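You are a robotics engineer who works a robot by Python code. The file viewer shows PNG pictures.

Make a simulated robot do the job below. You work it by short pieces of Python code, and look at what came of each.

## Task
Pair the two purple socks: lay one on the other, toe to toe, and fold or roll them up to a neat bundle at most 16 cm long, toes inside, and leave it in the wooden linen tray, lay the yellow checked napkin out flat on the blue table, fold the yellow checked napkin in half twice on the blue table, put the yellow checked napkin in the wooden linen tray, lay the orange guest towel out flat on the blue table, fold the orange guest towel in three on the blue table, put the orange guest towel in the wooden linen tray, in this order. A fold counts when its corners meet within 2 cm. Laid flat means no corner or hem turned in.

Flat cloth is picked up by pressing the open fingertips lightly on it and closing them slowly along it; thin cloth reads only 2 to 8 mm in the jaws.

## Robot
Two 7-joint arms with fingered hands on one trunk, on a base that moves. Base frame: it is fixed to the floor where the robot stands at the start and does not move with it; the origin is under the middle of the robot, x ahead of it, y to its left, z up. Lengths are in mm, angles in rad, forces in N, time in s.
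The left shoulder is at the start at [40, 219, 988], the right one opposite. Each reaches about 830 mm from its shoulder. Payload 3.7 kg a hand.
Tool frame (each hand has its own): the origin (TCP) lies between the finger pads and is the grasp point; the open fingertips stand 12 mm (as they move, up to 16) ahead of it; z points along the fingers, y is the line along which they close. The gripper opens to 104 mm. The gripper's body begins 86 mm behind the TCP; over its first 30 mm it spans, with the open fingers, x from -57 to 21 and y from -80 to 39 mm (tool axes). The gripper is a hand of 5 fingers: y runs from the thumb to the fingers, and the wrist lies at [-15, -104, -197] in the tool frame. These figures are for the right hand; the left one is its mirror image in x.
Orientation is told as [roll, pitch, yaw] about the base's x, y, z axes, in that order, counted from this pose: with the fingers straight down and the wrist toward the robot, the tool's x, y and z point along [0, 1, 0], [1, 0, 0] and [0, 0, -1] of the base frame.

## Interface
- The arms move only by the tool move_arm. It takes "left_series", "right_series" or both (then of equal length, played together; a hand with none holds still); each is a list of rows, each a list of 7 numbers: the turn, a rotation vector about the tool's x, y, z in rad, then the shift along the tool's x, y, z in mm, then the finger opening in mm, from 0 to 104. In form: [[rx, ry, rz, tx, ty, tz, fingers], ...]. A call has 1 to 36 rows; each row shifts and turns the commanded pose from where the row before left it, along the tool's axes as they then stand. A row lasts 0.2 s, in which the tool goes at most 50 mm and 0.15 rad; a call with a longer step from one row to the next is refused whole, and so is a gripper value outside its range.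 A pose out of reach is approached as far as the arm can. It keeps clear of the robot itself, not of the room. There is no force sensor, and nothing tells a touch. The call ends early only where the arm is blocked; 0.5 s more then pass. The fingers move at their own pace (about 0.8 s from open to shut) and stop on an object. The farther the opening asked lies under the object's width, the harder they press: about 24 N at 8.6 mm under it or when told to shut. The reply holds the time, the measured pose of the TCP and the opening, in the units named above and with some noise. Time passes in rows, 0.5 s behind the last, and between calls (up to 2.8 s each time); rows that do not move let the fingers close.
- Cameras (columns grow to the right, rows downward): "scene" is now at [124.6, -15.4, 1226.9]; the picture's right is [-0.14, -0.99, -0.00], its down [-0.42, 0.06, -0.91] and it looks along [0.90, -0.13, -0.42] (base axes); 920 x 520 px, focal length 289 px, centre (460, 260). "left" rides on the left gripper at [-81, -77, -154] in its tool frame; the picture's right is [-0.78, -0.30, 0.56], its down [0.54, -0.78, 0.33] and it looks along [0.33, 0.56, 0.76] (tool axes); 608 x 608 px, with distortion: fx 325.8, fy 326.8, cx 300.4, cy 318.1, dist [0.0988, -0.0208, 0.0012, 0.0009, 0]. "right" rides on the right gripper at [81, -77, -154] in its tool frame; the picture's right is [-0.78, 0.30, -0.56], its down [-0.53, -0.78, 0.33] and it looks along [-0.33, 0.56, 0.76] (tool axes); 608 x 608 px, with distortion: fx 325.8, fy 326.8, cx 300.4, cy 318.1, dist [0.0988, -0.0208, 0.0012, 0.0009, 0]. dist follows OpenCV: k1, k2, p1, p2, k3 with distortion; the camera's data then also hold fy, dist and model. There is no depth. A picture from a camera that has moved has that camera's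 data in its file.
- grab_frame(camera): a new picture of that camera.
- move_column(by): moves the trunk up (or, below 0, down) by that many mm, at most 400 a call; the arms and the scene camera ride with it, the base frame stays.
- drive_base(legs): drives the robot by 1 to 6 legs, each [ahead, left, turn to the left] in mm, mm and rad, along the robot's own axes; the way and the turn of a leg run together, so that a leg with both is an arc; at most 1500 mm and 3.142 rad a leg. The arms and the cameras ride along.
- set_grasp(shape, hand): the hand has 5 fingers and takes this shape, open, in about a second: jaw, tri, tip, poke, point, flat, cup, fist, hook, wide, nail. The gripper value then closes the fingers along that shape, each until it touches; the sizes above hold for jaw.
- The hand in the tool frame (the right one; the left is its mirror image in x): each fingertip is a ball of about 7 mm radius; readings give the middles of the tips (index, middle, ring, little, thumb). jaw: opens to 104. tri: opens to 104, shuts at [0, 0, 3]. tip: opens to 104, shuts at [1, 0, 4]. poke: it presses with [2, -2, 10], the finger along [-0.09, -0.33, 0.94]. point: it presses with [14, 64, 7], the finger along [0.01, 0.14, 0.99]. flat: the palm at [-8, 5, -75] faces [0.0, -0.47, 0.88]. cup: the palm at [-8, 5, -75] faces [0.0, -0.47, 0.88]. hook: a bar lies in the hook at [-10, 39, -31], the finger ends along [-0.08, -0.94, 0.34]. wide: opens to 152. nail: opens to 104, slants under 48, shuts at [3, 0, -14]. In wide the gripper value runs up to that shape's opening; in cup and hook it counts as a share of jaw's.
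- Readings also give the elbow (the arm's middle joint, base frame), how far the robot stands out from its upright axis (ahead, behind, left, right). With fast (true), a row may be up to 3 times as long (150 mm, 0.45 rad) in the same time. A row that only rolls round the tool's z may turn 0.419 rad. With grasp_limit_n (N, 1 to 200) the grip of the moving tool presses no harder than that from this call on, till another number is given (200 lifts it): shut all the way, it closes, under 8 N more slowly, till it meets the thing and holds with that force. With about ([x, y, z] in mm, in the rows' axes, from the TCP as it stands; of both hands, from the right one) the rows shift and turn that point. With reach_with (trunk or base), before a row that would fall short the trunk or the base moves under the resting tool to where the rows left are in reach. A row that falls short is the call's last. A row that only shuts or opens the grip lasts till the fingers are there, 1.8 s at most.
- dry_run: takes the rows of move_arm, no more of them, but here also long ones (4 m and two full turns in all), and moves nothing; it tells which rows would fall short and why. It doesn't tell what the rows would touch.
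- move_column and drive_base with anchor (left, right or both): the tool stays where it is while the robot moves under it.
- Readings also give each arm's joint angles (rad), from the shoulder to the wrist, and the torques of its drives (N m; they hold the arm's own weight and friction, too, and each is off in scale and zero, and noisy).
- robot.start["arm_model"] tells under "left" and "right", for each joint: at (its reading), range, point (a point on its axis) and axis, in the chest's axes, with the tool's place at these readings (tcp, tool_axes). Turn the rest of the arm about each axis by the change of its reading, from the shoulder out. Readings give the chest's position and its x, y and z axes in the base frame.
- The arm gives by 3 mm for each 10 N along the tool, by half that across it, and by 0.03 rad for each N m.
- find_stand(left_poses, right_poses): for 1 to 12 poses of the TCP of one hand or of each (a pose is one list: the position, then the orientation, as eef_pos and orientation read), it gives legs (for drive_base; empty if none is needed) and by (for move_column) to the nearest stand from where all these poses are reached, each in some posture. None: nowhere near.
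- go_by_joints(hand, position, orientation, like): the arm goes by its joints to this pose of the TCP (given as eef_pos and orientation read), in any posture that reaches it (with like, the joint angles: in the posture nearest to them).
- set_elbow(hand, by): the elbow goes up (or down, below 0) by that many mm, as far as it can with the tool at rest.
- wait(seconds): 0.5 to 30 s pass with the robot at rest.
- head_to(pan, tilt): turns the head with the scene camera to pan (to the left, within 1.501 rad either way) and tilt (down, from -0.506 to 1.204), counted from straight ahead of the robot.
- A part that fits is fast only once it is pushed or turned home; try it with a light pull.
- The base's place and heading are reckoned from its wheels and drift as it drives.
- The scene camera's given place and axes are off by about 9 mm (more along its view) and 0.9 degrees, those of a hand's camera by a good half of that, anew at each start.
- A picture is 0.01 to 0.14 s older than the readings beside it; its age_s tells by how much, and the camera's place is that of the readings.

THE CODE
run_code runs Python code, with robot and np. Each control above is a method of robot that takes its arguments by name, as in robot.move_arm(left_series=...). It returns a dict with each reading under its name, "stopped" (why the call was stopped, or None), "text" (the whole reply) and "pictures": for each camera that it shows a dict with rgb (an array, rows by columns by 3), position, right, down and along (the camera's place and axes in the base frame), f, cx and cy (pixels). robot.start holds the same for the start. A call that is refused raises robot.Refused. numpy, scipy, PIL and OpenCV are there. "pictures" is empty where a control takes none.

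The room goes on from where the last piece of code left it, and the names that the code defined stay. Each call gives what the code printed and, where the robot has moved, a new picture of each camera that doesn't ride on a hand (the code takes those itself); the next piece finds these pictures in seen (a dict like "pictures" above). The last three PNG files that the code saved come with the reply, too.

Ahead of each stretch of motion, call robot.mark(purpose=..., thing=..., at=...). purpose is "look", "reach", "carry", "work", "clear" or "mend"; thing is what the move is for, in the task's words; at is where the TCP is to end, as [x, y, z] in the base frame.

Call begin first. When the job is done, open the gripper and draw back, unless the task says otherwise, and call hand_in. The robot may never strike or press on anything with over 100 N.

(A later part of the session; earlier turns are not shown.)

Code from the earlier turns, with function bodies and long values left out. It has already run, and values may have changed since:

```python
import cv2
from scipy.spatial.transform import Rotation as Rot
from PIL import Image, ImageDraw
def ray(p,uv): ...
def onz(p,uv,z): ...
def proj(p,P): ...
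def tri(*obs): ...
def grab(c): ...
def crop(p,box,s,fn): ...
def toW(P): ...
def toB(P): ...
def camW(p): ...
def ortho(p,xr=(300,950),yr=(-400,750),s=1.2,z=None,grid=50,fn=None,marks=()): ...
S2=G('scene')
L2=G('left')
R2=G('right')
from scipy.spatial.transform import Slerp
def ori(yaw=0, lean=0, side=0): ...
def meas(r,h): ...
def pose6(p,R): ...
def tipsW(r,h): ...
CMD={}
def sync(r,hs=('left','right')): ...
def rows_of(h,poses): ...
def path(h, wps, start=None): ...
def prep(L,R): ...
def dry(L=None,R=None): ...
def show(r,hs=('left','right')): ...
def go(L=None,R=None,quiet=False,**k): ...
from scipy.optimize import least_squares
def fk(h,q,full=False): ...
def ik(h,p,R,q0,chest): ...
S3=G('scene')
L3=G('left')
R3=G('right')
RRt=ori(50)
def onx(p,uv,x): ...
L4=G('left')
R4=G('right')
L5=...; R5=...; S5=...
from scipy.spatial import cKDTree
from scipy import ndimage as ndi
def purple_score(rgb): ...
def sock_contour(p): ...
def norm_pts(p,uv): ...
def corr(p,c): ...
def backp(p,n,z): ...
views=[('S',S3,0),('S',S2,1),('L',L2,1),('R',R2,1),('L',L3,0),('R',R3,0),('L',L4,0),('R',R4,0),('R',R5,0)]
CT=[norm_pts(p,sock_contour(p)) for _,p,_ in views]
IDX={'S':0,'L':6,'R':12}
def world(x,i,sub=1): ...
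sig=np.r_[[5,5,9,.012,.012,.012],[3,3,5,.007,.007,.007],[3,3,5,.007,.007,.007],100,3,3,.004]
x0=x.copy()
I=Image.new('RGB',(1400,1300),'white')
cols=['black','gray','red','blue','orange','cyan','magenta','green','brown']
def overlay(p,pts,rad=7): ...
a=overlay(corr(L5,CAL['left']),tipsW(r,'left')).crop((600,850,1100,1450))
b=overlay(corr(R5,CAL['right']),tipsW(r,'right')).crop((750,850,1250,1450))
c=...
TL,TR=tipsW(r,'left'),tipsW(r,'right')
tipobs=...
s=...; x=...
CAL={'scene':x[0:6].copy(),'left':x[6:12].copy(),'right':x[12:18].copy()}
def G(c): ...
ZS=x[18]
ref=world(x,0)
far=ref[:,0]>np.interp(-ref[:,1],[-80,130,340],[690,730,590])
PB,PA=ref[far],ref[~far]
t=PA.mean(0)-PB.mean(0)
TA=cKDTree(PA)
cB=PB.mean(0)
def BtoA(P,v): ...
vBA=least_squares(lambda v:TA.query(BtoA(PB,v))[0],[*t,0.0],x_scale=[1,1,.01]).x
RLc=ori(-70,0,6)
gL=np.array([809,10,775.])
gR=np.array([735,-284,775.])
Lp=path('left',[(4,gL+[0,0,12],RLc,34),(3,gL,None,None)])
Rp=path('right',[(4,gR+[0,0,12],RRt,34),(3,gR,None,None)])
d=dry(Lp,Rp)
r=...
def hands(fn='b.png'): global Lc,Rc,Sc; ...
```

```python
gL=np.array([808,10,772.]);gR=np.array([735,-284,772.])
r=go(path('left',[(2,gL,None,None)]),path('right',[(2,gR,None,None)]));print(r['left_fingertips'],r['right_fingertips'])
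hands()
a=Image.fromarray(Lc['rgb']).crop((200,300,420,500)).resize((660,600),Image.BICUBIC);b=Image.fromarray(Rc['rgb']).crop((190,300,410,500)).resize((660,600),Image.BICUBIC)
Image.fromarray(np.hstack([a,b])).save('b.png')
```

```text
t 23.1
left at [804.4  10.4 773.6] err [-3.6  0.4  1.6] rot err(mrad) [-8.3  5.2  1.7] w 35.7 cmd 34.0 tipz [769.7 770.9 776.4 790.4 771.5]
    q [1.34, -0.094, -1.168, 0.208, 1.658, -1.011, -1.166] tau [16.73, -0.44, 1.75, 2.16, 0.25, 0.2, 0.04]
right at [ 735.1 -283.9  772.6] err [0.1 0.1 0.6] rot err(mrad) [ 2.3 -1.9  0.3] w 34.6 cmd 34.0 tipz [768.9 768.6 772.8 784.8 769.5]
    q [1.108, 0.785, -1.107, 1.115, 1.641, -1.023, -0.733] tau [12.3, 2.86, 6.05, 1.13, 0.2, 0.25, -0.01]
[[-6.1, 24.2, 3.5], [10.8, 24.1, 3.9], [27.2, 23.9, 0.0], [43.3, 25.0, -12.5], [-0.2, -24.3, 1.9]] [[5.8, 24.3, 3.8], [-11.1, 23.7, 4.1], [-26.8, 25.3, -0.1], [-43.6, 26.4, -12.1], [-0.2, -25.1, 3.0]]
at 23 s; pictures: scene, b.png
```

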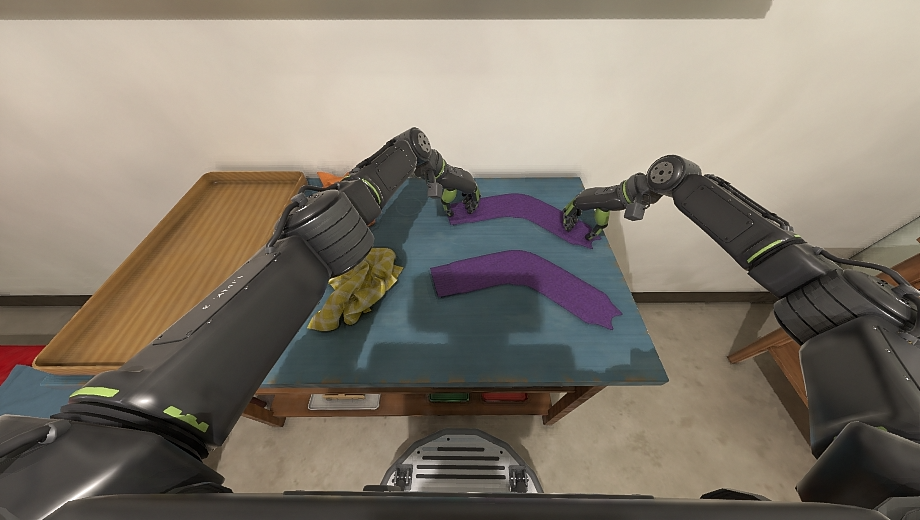

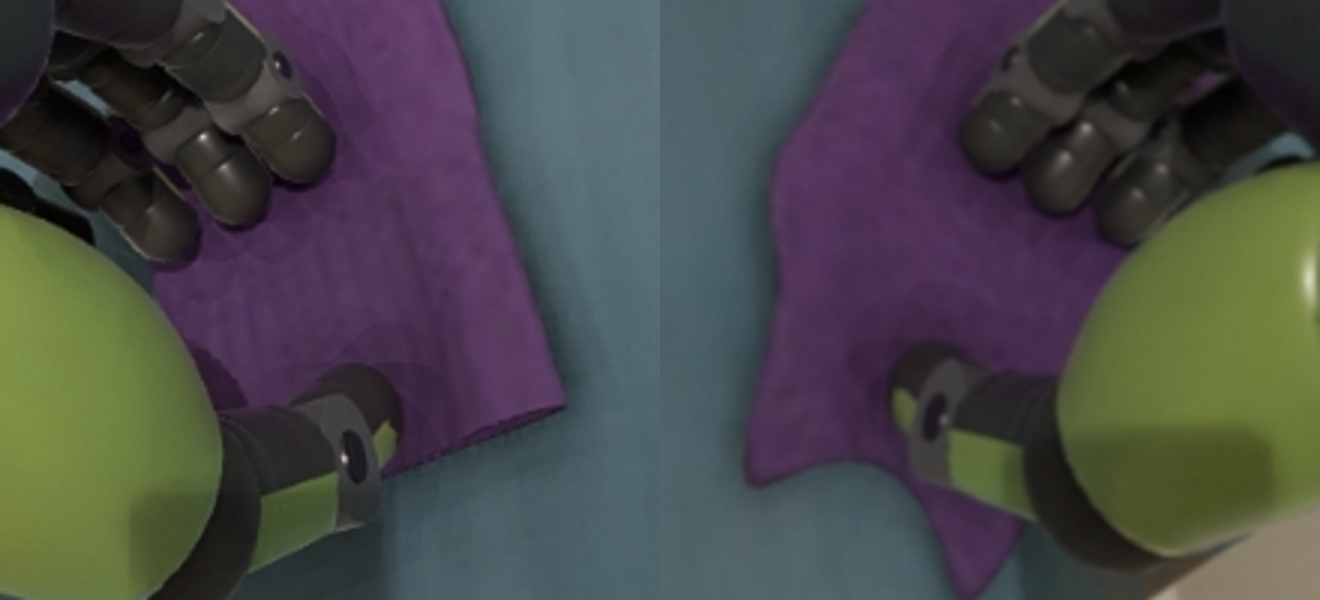

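```python
def lin(h,n,p1=None,R1=None,g1=None,start=None):
    p,R,g=start or CMD[h];p1=p if p1 is None else np.array(p1,float);R1=R if R1 is None else R1;g1=g if g1 is None else g1
    sl=Slerp([0,1],Rot.from_matrix(np.array([R,R1])))
    return [(p+(p1-p)*s,sl(s).as_matrix(),g+(g1-g)*s) for s in np.arange(1,n+1)/n]
def hold(ps,n): return list(ps)+[ps[-1]]*n
def zoom2(fn='c.png'):
    a=Image.fromarray(Lc['rgb']).crop((200,280,440,520)).resize((720,720),Image.BICUBIC);b=Image.fromarray(Rc['rgb']).crop((170,280,410,520)).resize((720,720),Image.BICUBIC)
    Image.fromarray(np.hstack([a,b])).save(fn)
robot.mark(purpose="reach",thing="pinch both ends of the far purple sock",at=list(toB(gL+[0,-13,0])))
r=go(hold(lin('left',7,gL+[0,-13,-0.3],None,0),2),hold(lin('right',7,gR+13*RRt[:,1]+[0,0,-1],None,0),2));print(r['left_fingertips'],r['right_fingertips'])
hands();zoom2()
```

```text
t 25.4
left at [801.9  -0.5 774. ] err [-6.1  2.5  2.3] rot err(mrad) [ 1.   3.2 -1.3] w 6.6 cmd 0.0 tipz [769.3 772.6 777.3 789.9 774.8]
    q [1.354, -0.131, -1.213, 0.169, 1.696, -1.004, -1.166] tau [16.02, -0.16, 1.35, 2.28, -0.01, 0.15, 0.04]
right at [ 744.  -273.   772.9] err [0.6 1.1 1.9] rot err(mrad) [ 0.5  2.2 -1.7] w 3.7 cmd 0.0 tipz [770.6 770.9 772.3 785.2 775.5]
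    q [1.122, 0.747, -1.11, 1.08, 1.628, -1.026, -0.73] tau [13.0, 3.8, 6.33, 1.19, 0.12, 0.25, 0.0]
[[-4.6, 12.1, 4.2], [11.1, 7.7, 2.5], [26.5, 6.2, -0.6], [43.0, 7.6, -11.6], [-0.8, -1.9, -0.9]] [[4.7, 6.8, 2.3], [-10.2, 5.5, 2.0], [-27.2, 4.7, 0.5], [-43.0, 7.6, -12.4], [-0.2, 6.3, -2.6]]
at 25 s; pictures: scene, b.png, c.png
```

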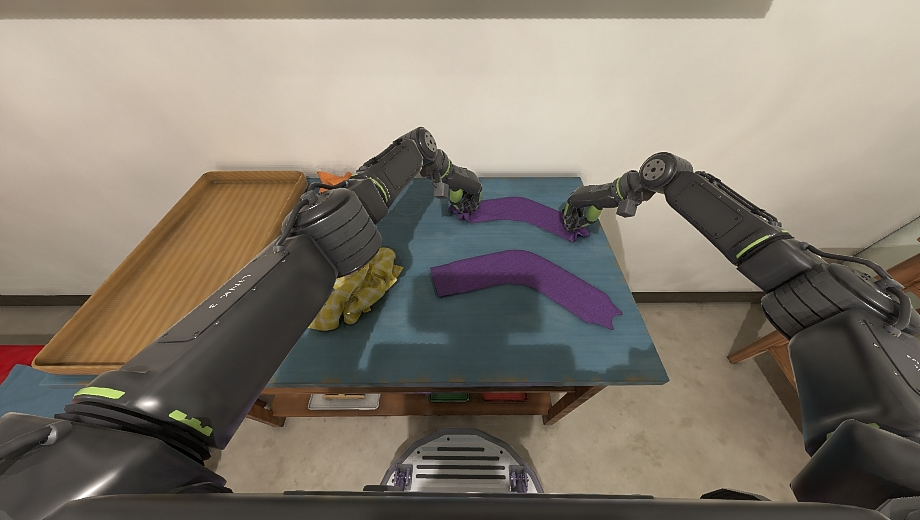

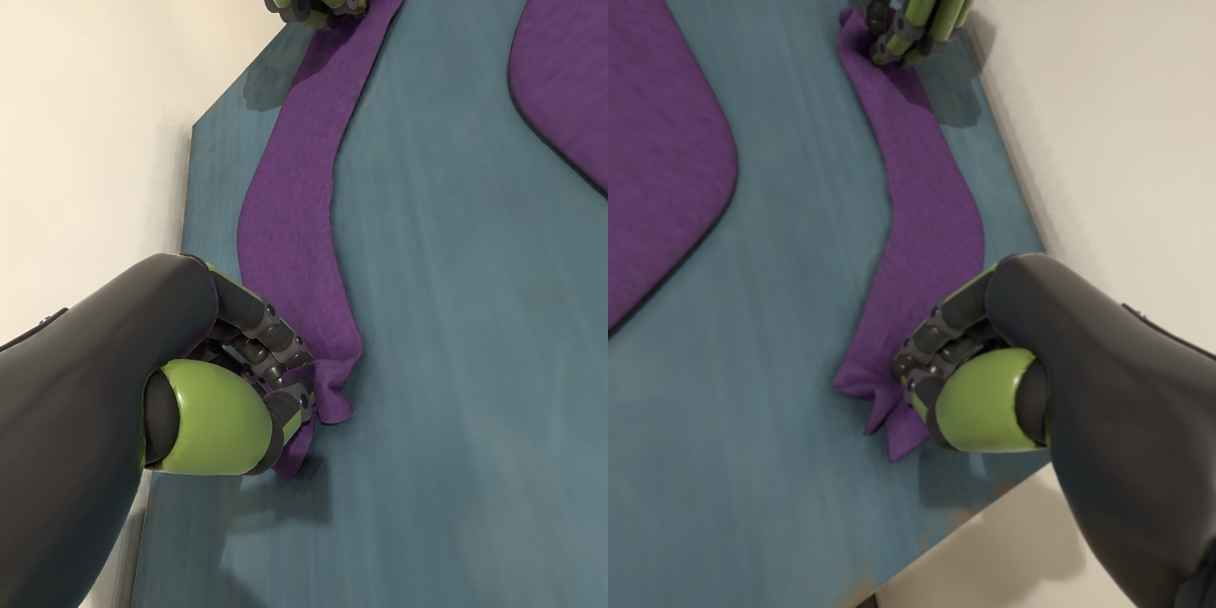

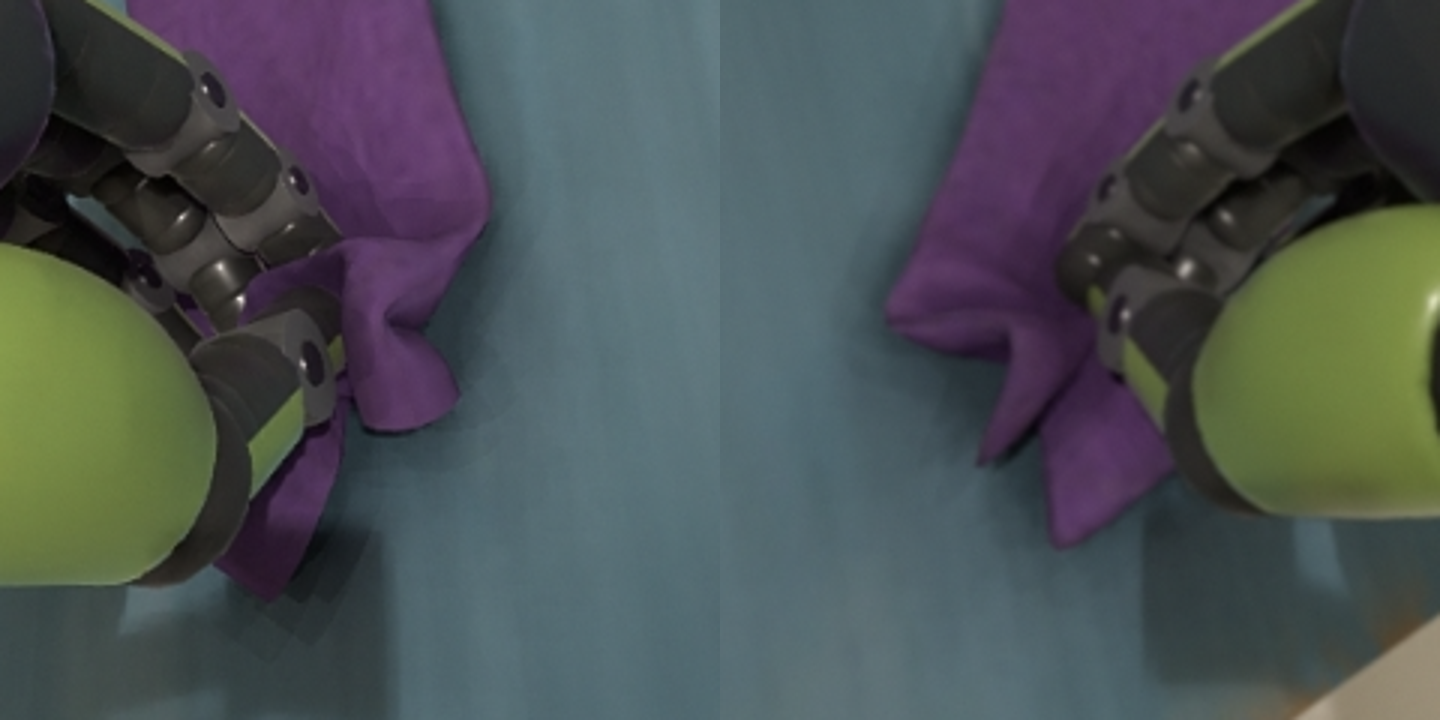

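```python
ortho(Sc,xr=(440,920),yr=(-380,120),s=2,z=ZS,fn='a.png',grid=20)
pL0=meas(r,'left')[0];pR0=meas(r,'right')[0]
tL=BtoA(pL0,vBA);tR=BtoA(pR0,vBA);print(tL,tR)
robot.mark(purpose="carry",thing="far purple sock onto the near one",at=list(toB([*tL,780])))
Rz=lambda a:Rot.from_euler('z',a,degrees=True).as_matrix()
Lp=path('left',[(4,[795,0,825],None,0),(5,[tL[0]+75,tL[1]-3,885],ori(-68.5,0,0),0)])
Rp=path('right',[(4,[735,-272,825],None,0),(5,[tR[0]+75,tR[1]-2,885],ori(51.5),0)])
r=go(Lp,Rp);print(r['left_fingertips'],r['right_fingertips'])
hands()
crop(Sc,(380,150,680,360),4,'c.png')
```

```text
[588.   20.3] [ 537.5 -253.6]
t 28.5
left at [657.8  18.7 885.4] err [-5.1  1.4  0.4] rot err(mrad) [ 4.3  8.1 -0.4] w 1.6 cmd 0.0 tipz [880.  881.7 885.3 897.2 886. ]
    q [1.395, 0.49, -1.314, 1.515, 1.545, -1.107, -0.229] tau [15.97, 0.73, 7.5, 1.21, 0.02, 0.61, 0.09]
right at [ 612.4 -255.2  885.7] err [-0.1  0.4  0.7] rot err(mrad) [ 1.1  3.  -0.8] w 0.0 cmd 0.0 tipz [882.4 883.6 886.3 898.  886.5]
    q [1.157, 1.147, -1.051, 1.829, 1.62, -1.124, -0.293] tau [9.83, 3.53, 7.85, 0.68, 0.2, 0.63, 0.0]
[[-1.4, 11.3, 5.3], [11.5, 5.2, 3.6], [27.4, 2.2, -0.1], [42.7, 4.5, -12.1], [-2.2, -0.1, -0.6]] [[7.2, 2.2, 3.3], [-9.3, 3.4, 2.1], [-26.6, 4.4, -0.7], [-42.8, 6.1, -12.4], [0.4, 6.3, -0.8]]
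at 29 s; pictures: scene, a.png, b.png, c.png
```

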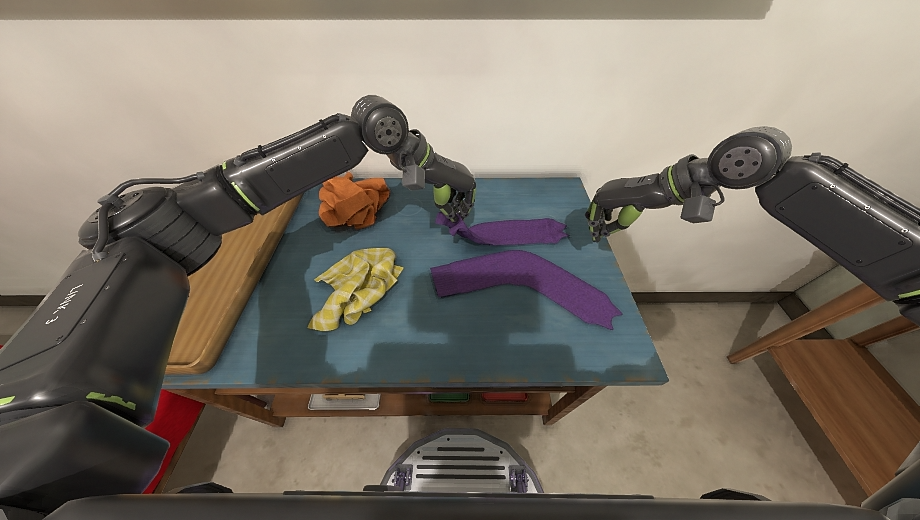

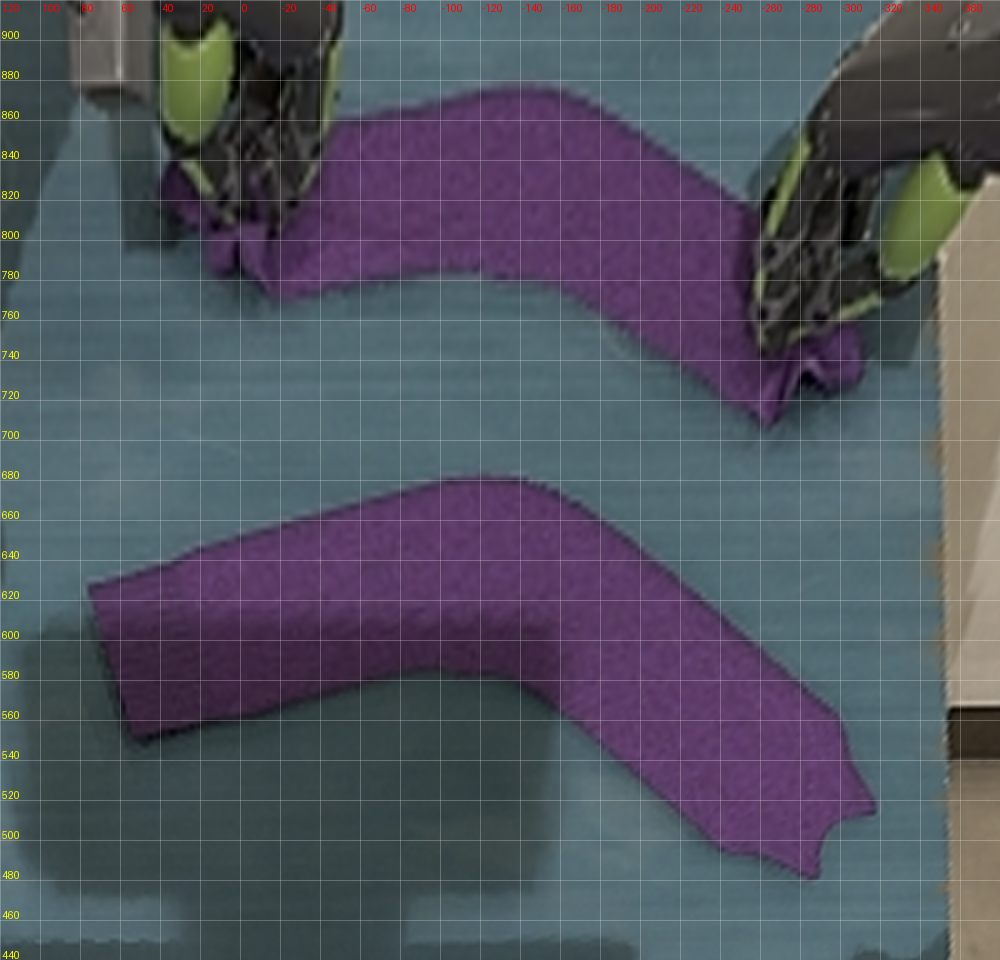

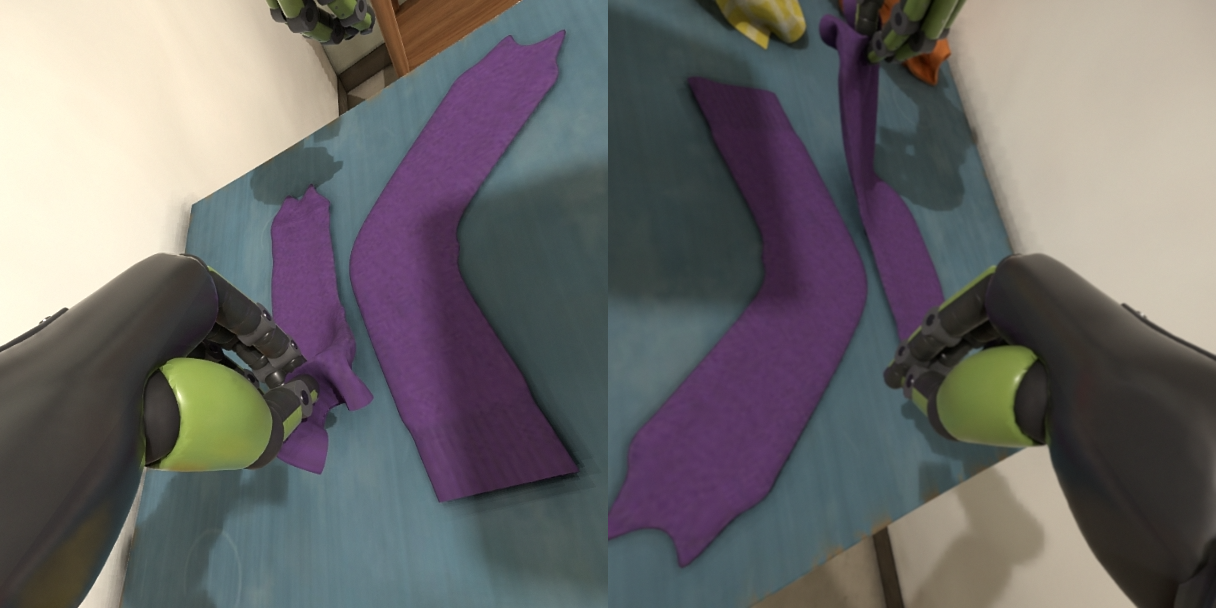

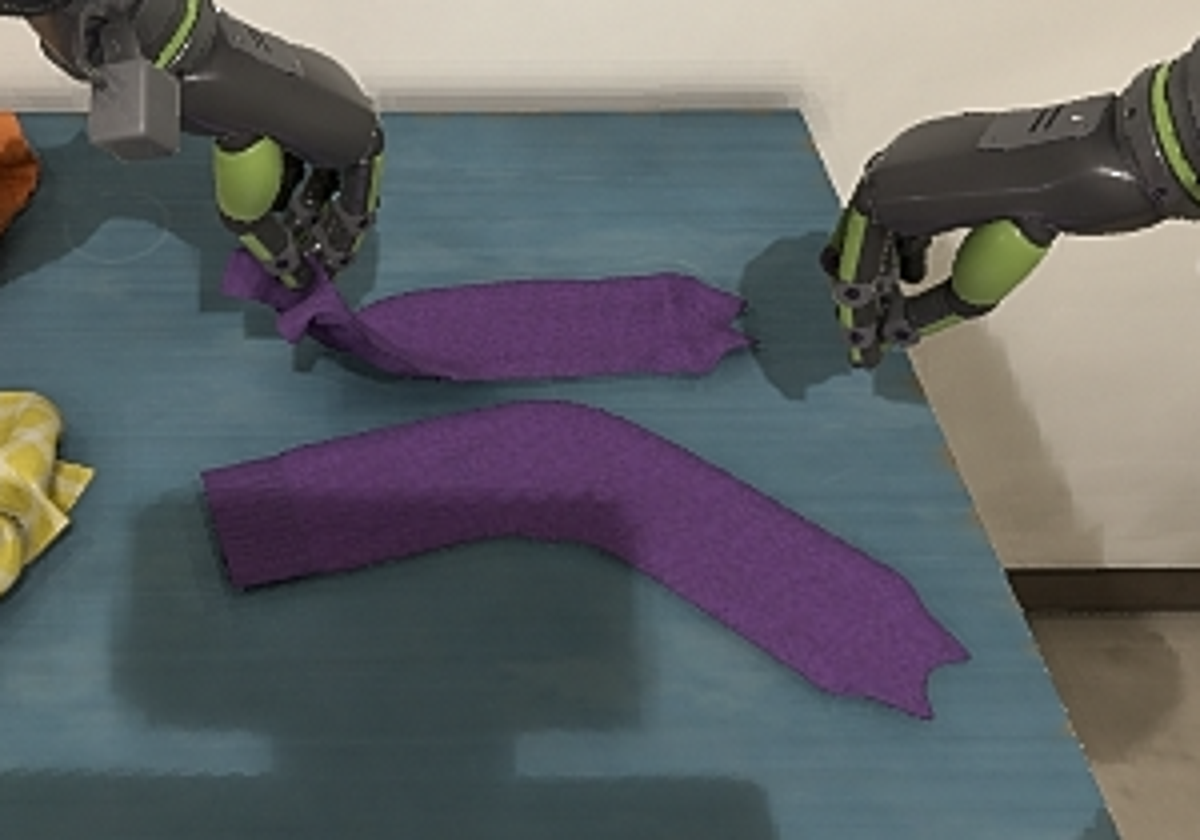

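```python
ortho(Sc,xr=(440,920),yr=(-380,120),s=2.4,z=ZS,fn='a.png',grid=20)
ortho(Lc,xr=(440,920),yr=(-380,120),s=2.4,z=ZS,fn='b.png',grid=20)
```

```text
at 29 s; pictures: a.png, b.png
```

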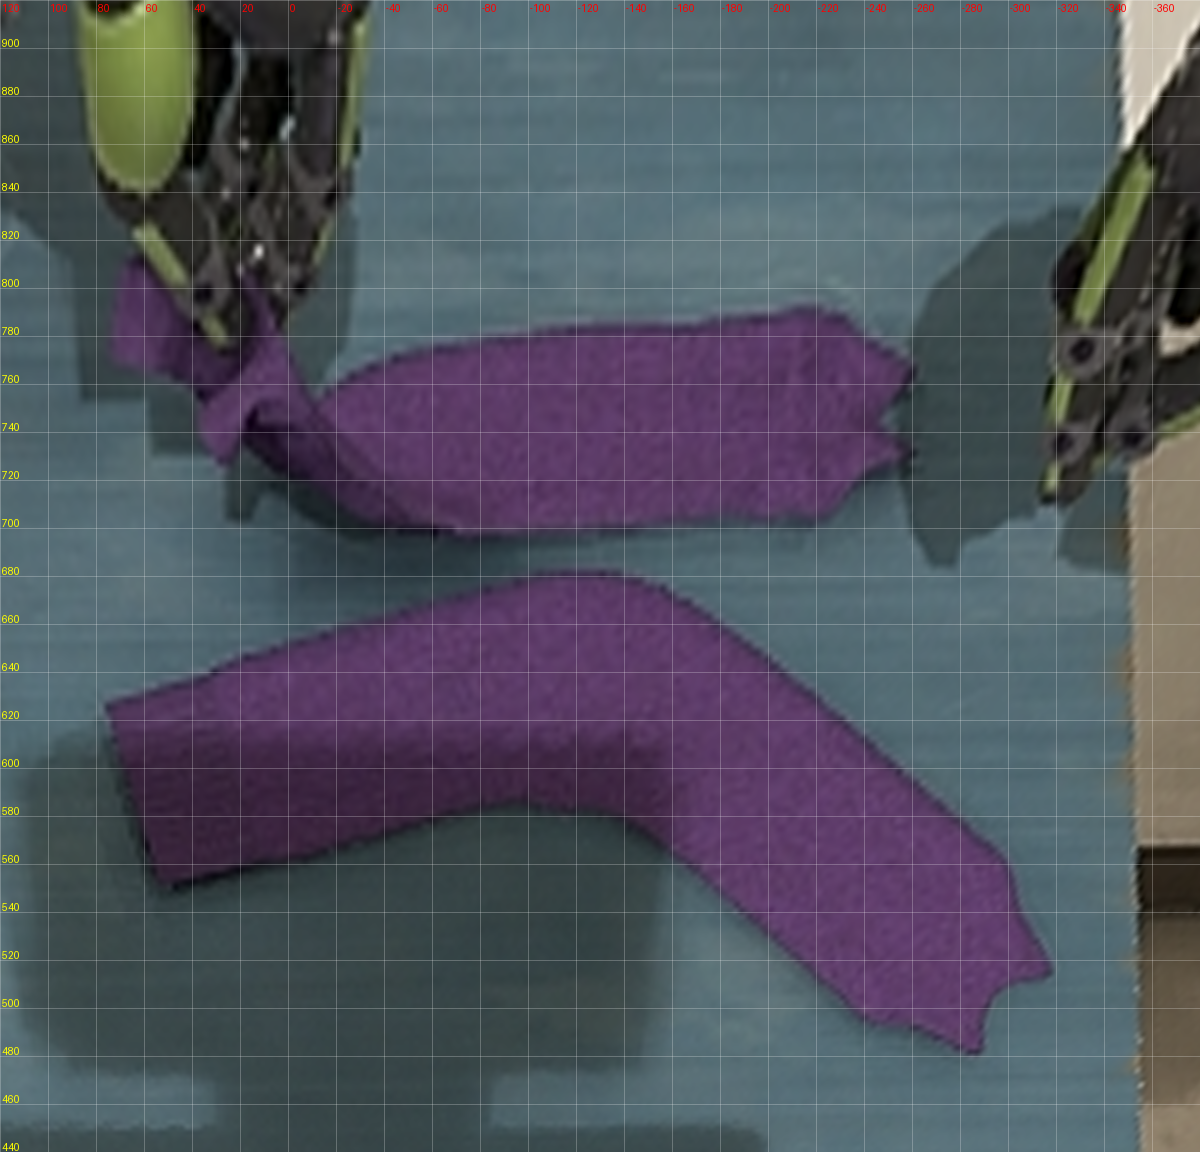

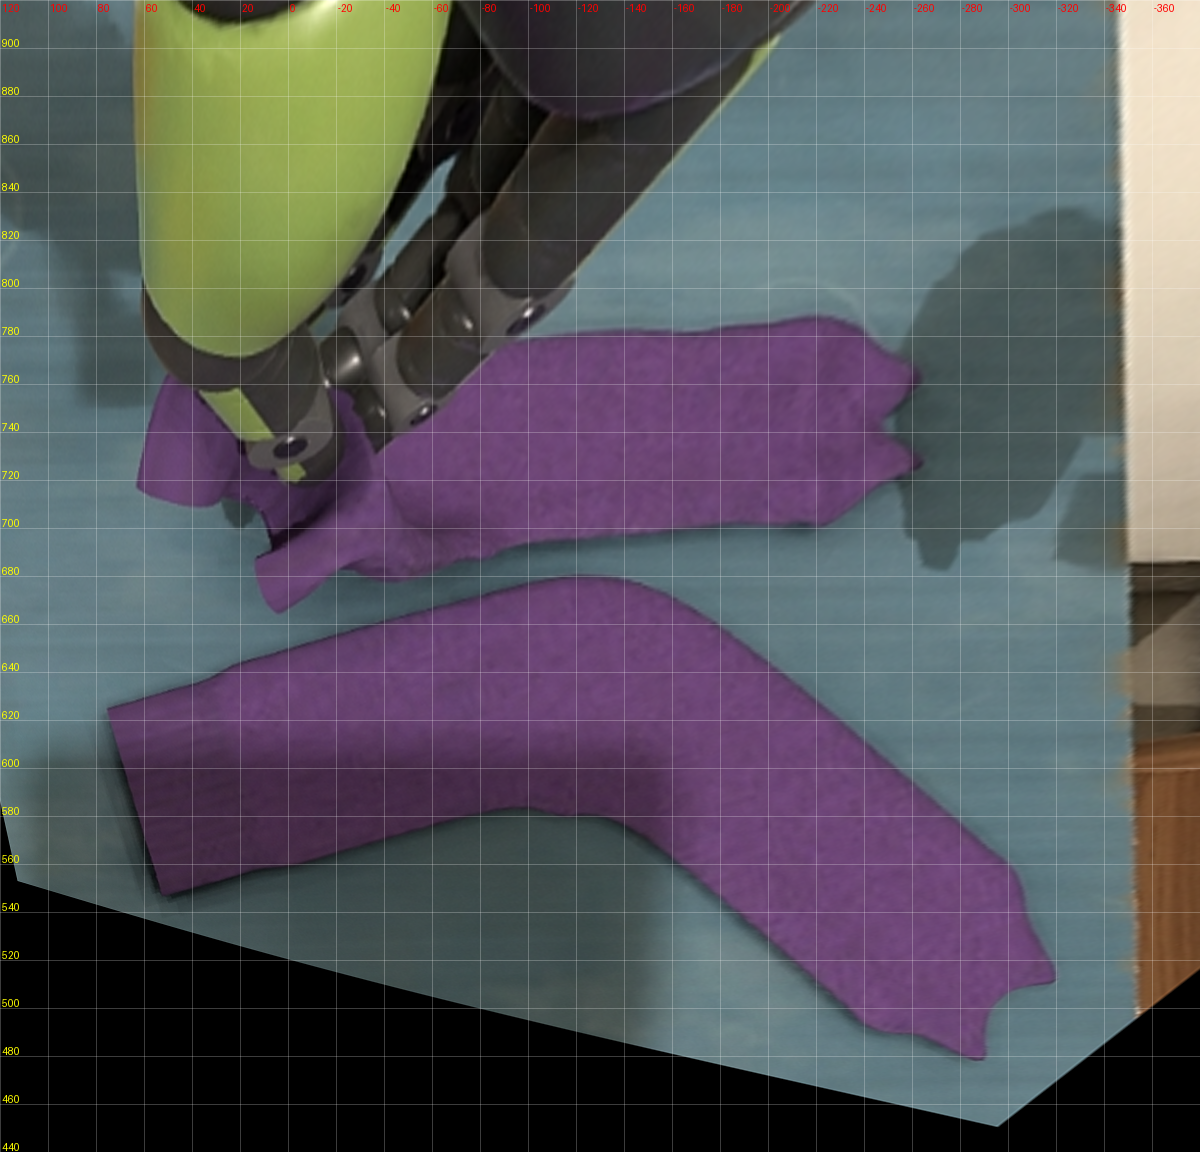

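```python
RR2=ori(78)
g2=np.array([744,-201,772.5])
robot.mark(purpose="mend",thing="toe of the purple sock, slipped out",at=list(toB(g2)))
Rp=path('right',[(5,g2+[-8,-3,35],RR2,56),(4,g2,None,56)])
Rp=Rp+lin('right',7,g2+10*RR2[:,1],None,16,start=Rp[-1])
d=dry(None,Rp)
if 'short' not in d['text']:
    r=go(None,Rp,grasp_limit_n=10);print(r['left_fingertips'],r['right_fingertips'])
    hands();zoom2()
```

```text
right_series 16 max step 40.0 max turn 0.093
every row is in reach
right fingertips at the last pose, as now bent (base frame): [[841.0, -914.0, 770.0], [856.0, -922.0, 770.0], [871.0, -930.0, 773.0], [886.0, -936.0, 785.0], [849.0, -914.0, 774.0]]
t 33.0
right at [ 746.5 -190.9  773. ] err [0.5 0.3 0.5] rot err(mrad) [0.2 1.  0.6] w 13.9 cmd 16.0 tipz [769.5 770.4 773.1 785.3 772.2]
    q [1.201, 0.471, -1.089, 0.771, 1.731, -1.285, -1.234] tau [15.2, 1.29, 5.24, 1.75, 0.52, 0.02, 0.0]
[[-1.4, 11.3, 5.3], [11.5, 5.2, 3.6], [27.4, 2.2, -0.1], [42.7, 4.5, -12.1], [-2.2, -0.1, -0.6]] [[6.0, 12.0, 3.5], [-11.1, 13.6, 2.6], [-27.3, 10.0, -0.1], [-43.6, 12.3, -12.3], [0.4, -9.2, 0.8]]
at 33 s; pictures: scene, b.png, c.png
```

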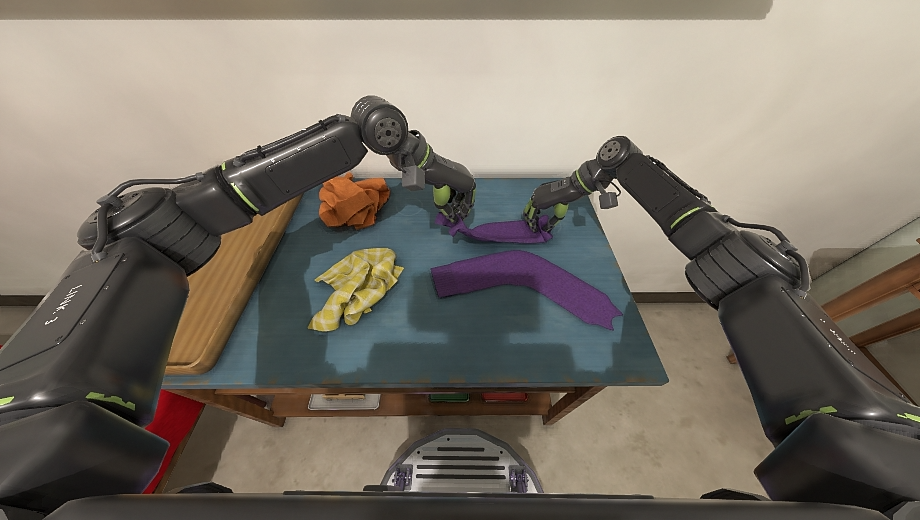

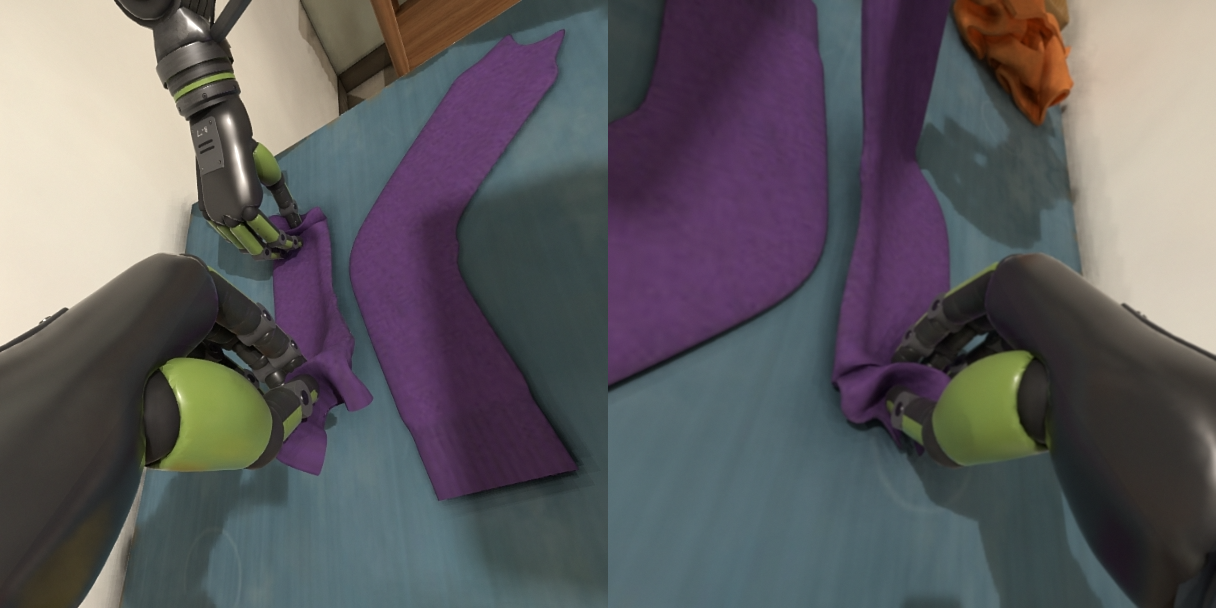

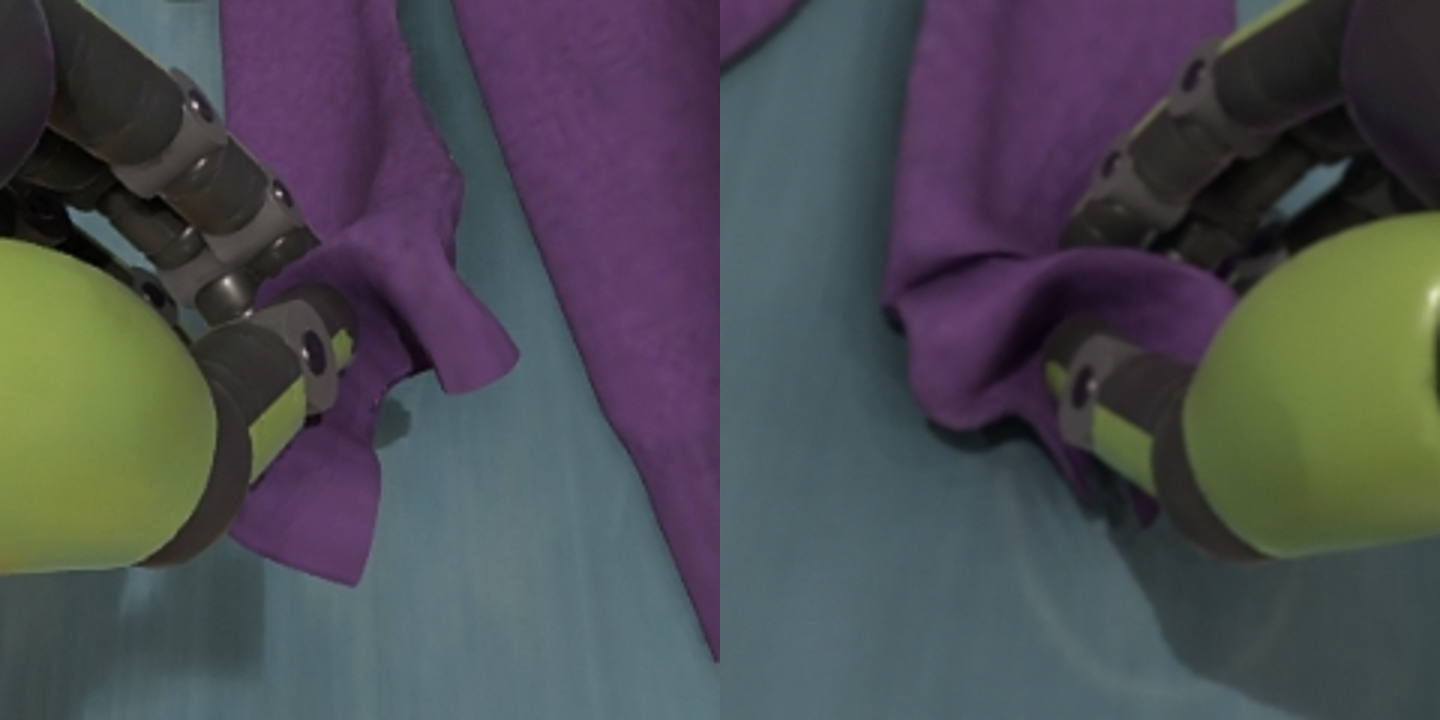

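```python
r=go(None,hold(lin('right',2,CMD['right'][0]+3*RR2[:,1],None,0),2),grasp_limit_n=10);print(r['right_fingertips'])
tL=np.array([603,14.]);tR=np.array([552,-236.])
robot.mark(purpose="carry",thing="far purple sock onto the near one",at=list(toB([*tR,780])))
Lp=path('left',[(8,[tL[0]+60,tL[1],880],ori(-72,0,0),0)])
Rp=path('right',[(3,[735,-190,830],None,0),(5,[tR[0]+62,tR[1],880],ori(48),0)])
r=go(Lp,Rp);print(r['left_fingertips'],r['right_fingertips'])
hands()
crop(Sc,(380,150,680,360),4,'c.png')
```

```text
t 34.0
right at [ 746.1 -187.7  773.1] err [-0.6  0.6  0.6] rot err(mrad) [0.2 1.  0.6] w 9.3 cmd 0.0 tipz [770.2 769.5 773.8 786.3 772.3]
    q [1.201, 0.463, -1.089, 0.766, 1.73, -1.283, -1.23] tau [15.33, 0.73, 4.98, 2.25, 0.55, 0.19, -0.02]
[[4.7, 10.3, 2.9], [-11.8, 10.8, 3.6], [-26.6, 7.0, -0.7], [-42.2, 9.1, -13.2], [1.2, -6.1, 0.8]]
t 36.2
left at [657.3  16.  879.5] err [-5.7  2.  -0.5] rot err(mrad) [0.7 7.6 0.6] w 1.6 cmd 0.0 tipz [874.2 875.8 879.4 891.3 880.1]
    q [1.381, 0.473, -1.306, 1.482, 1.58, -1.115, -0.316] tau [16.1, 0.49, 7.04, 1.1, 0.08, 0.57, 0.15]
right at [ 613.5 -235.8  880.6] err [-0.5  0.2  0.6] rot err(mrad) [ 1.4  0.1 -1.8] w 9.3 cmd 0.0 tipz [877.7 877.  881.3 893.8 879.9]
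    q [1.187, 1.126, -1.11, 1.878, 1.534, -1.082, -0.143] tau [9.6, 2.51, 7.7, 0.55, 0.18, 0.58, -0.01]
[[-1.4, 11.3, 5.3], [11.5, 5.2, 3.6], [27.4, 2.2, -0.1], [42.7, 4.5, -12.1], [-2.2, -0.1, -0.6]] [[4.7, 10.3, 2.9], [-11.8, 10.8, 3.6], [-26.6, 7.0, -0.7], [-42.2, 9.1, -13.2], [0.5, -6.3, 0.7]]
at 36 s; pictures: scene, b.png, c.png
```

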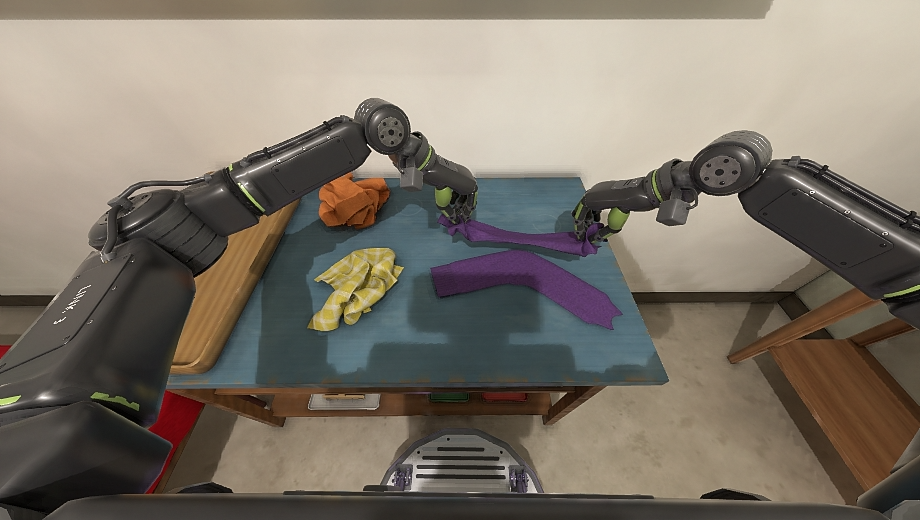

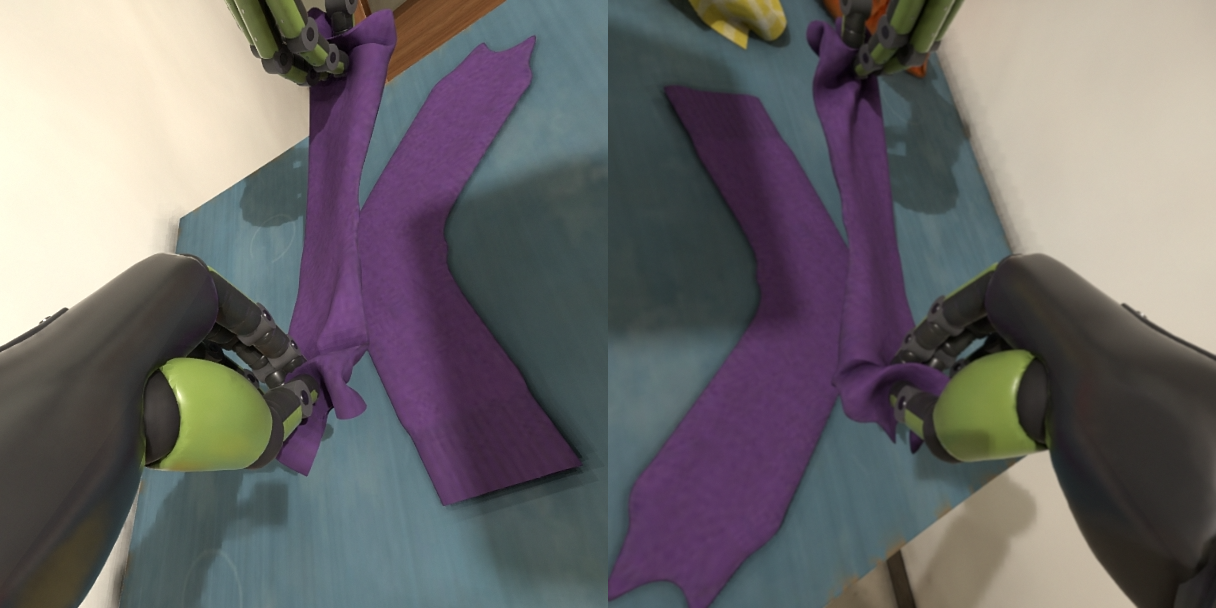

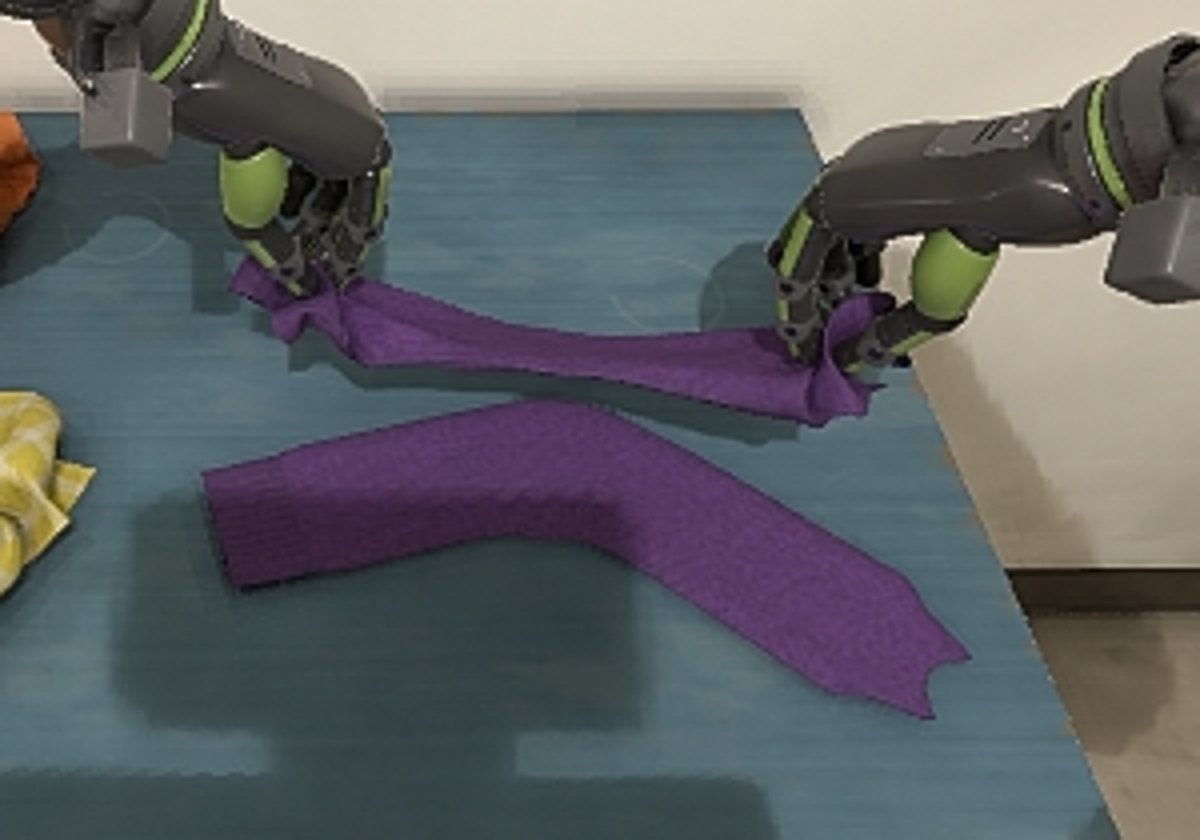

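```python
tL=np.array([606,13.]);tR=np.array([552,-236.])
def W3(t,dx,z): return [t[0]+dx,t[1],z]
Lp=path('left',[(2,W3(tL,44,852),None,0),(2,W3(tL,26,826),None,0),(2,W3(tL,11,801),None,0),(3,W3(tL,0,780),ori(-73),0)])
Rp=path('right',[(2,W3(tR,44,852),None,0),(2,W3(tR,26,826),None,0),(2,W3(tR,11,801),None,0),(3,W3(tR,0,780),ori(48),0)])
r=go(Lp,Rp)
hands()
ortho(Sc,xr=(440,760),yr=(-380,120),s=2.4,z=ZS,fn='a.png',grid=20,marks=PA[::30])
```

```text
t 38.8
left at [599.9  14.8 780.6] err [-6.1  1.8  0.6] rot err(mrad) [2.9 0.9 0.1] w 1.6 cmd 0.0 tipz [775.3 777.  780.7 792.7 781.2]
    q [1.199, 0.559, -1.41, 1.688, 1.381, -0.932, -0.213] tau [13.98, 1.51, 6.93, 1.88, 0.03, 0.57, 0.08]
right at [ 550.7 -236.2  779.8] err [-1.3 -0.2 -0.2] rot err(mrad) [2.  2.2 0.2] w 9.3 cmd 0.0 tipz [776.9 776.2 780.4 792.9 779.1]
    q [0.929, 1.253, -1.199, 2.049, 1.335, -0.801, -0.08] tau [6.91, 4.69, 6.68, 1.28, -0.07, 0.65, 0.1]
at 39 s; pictures: scene, b.png, a.png
```

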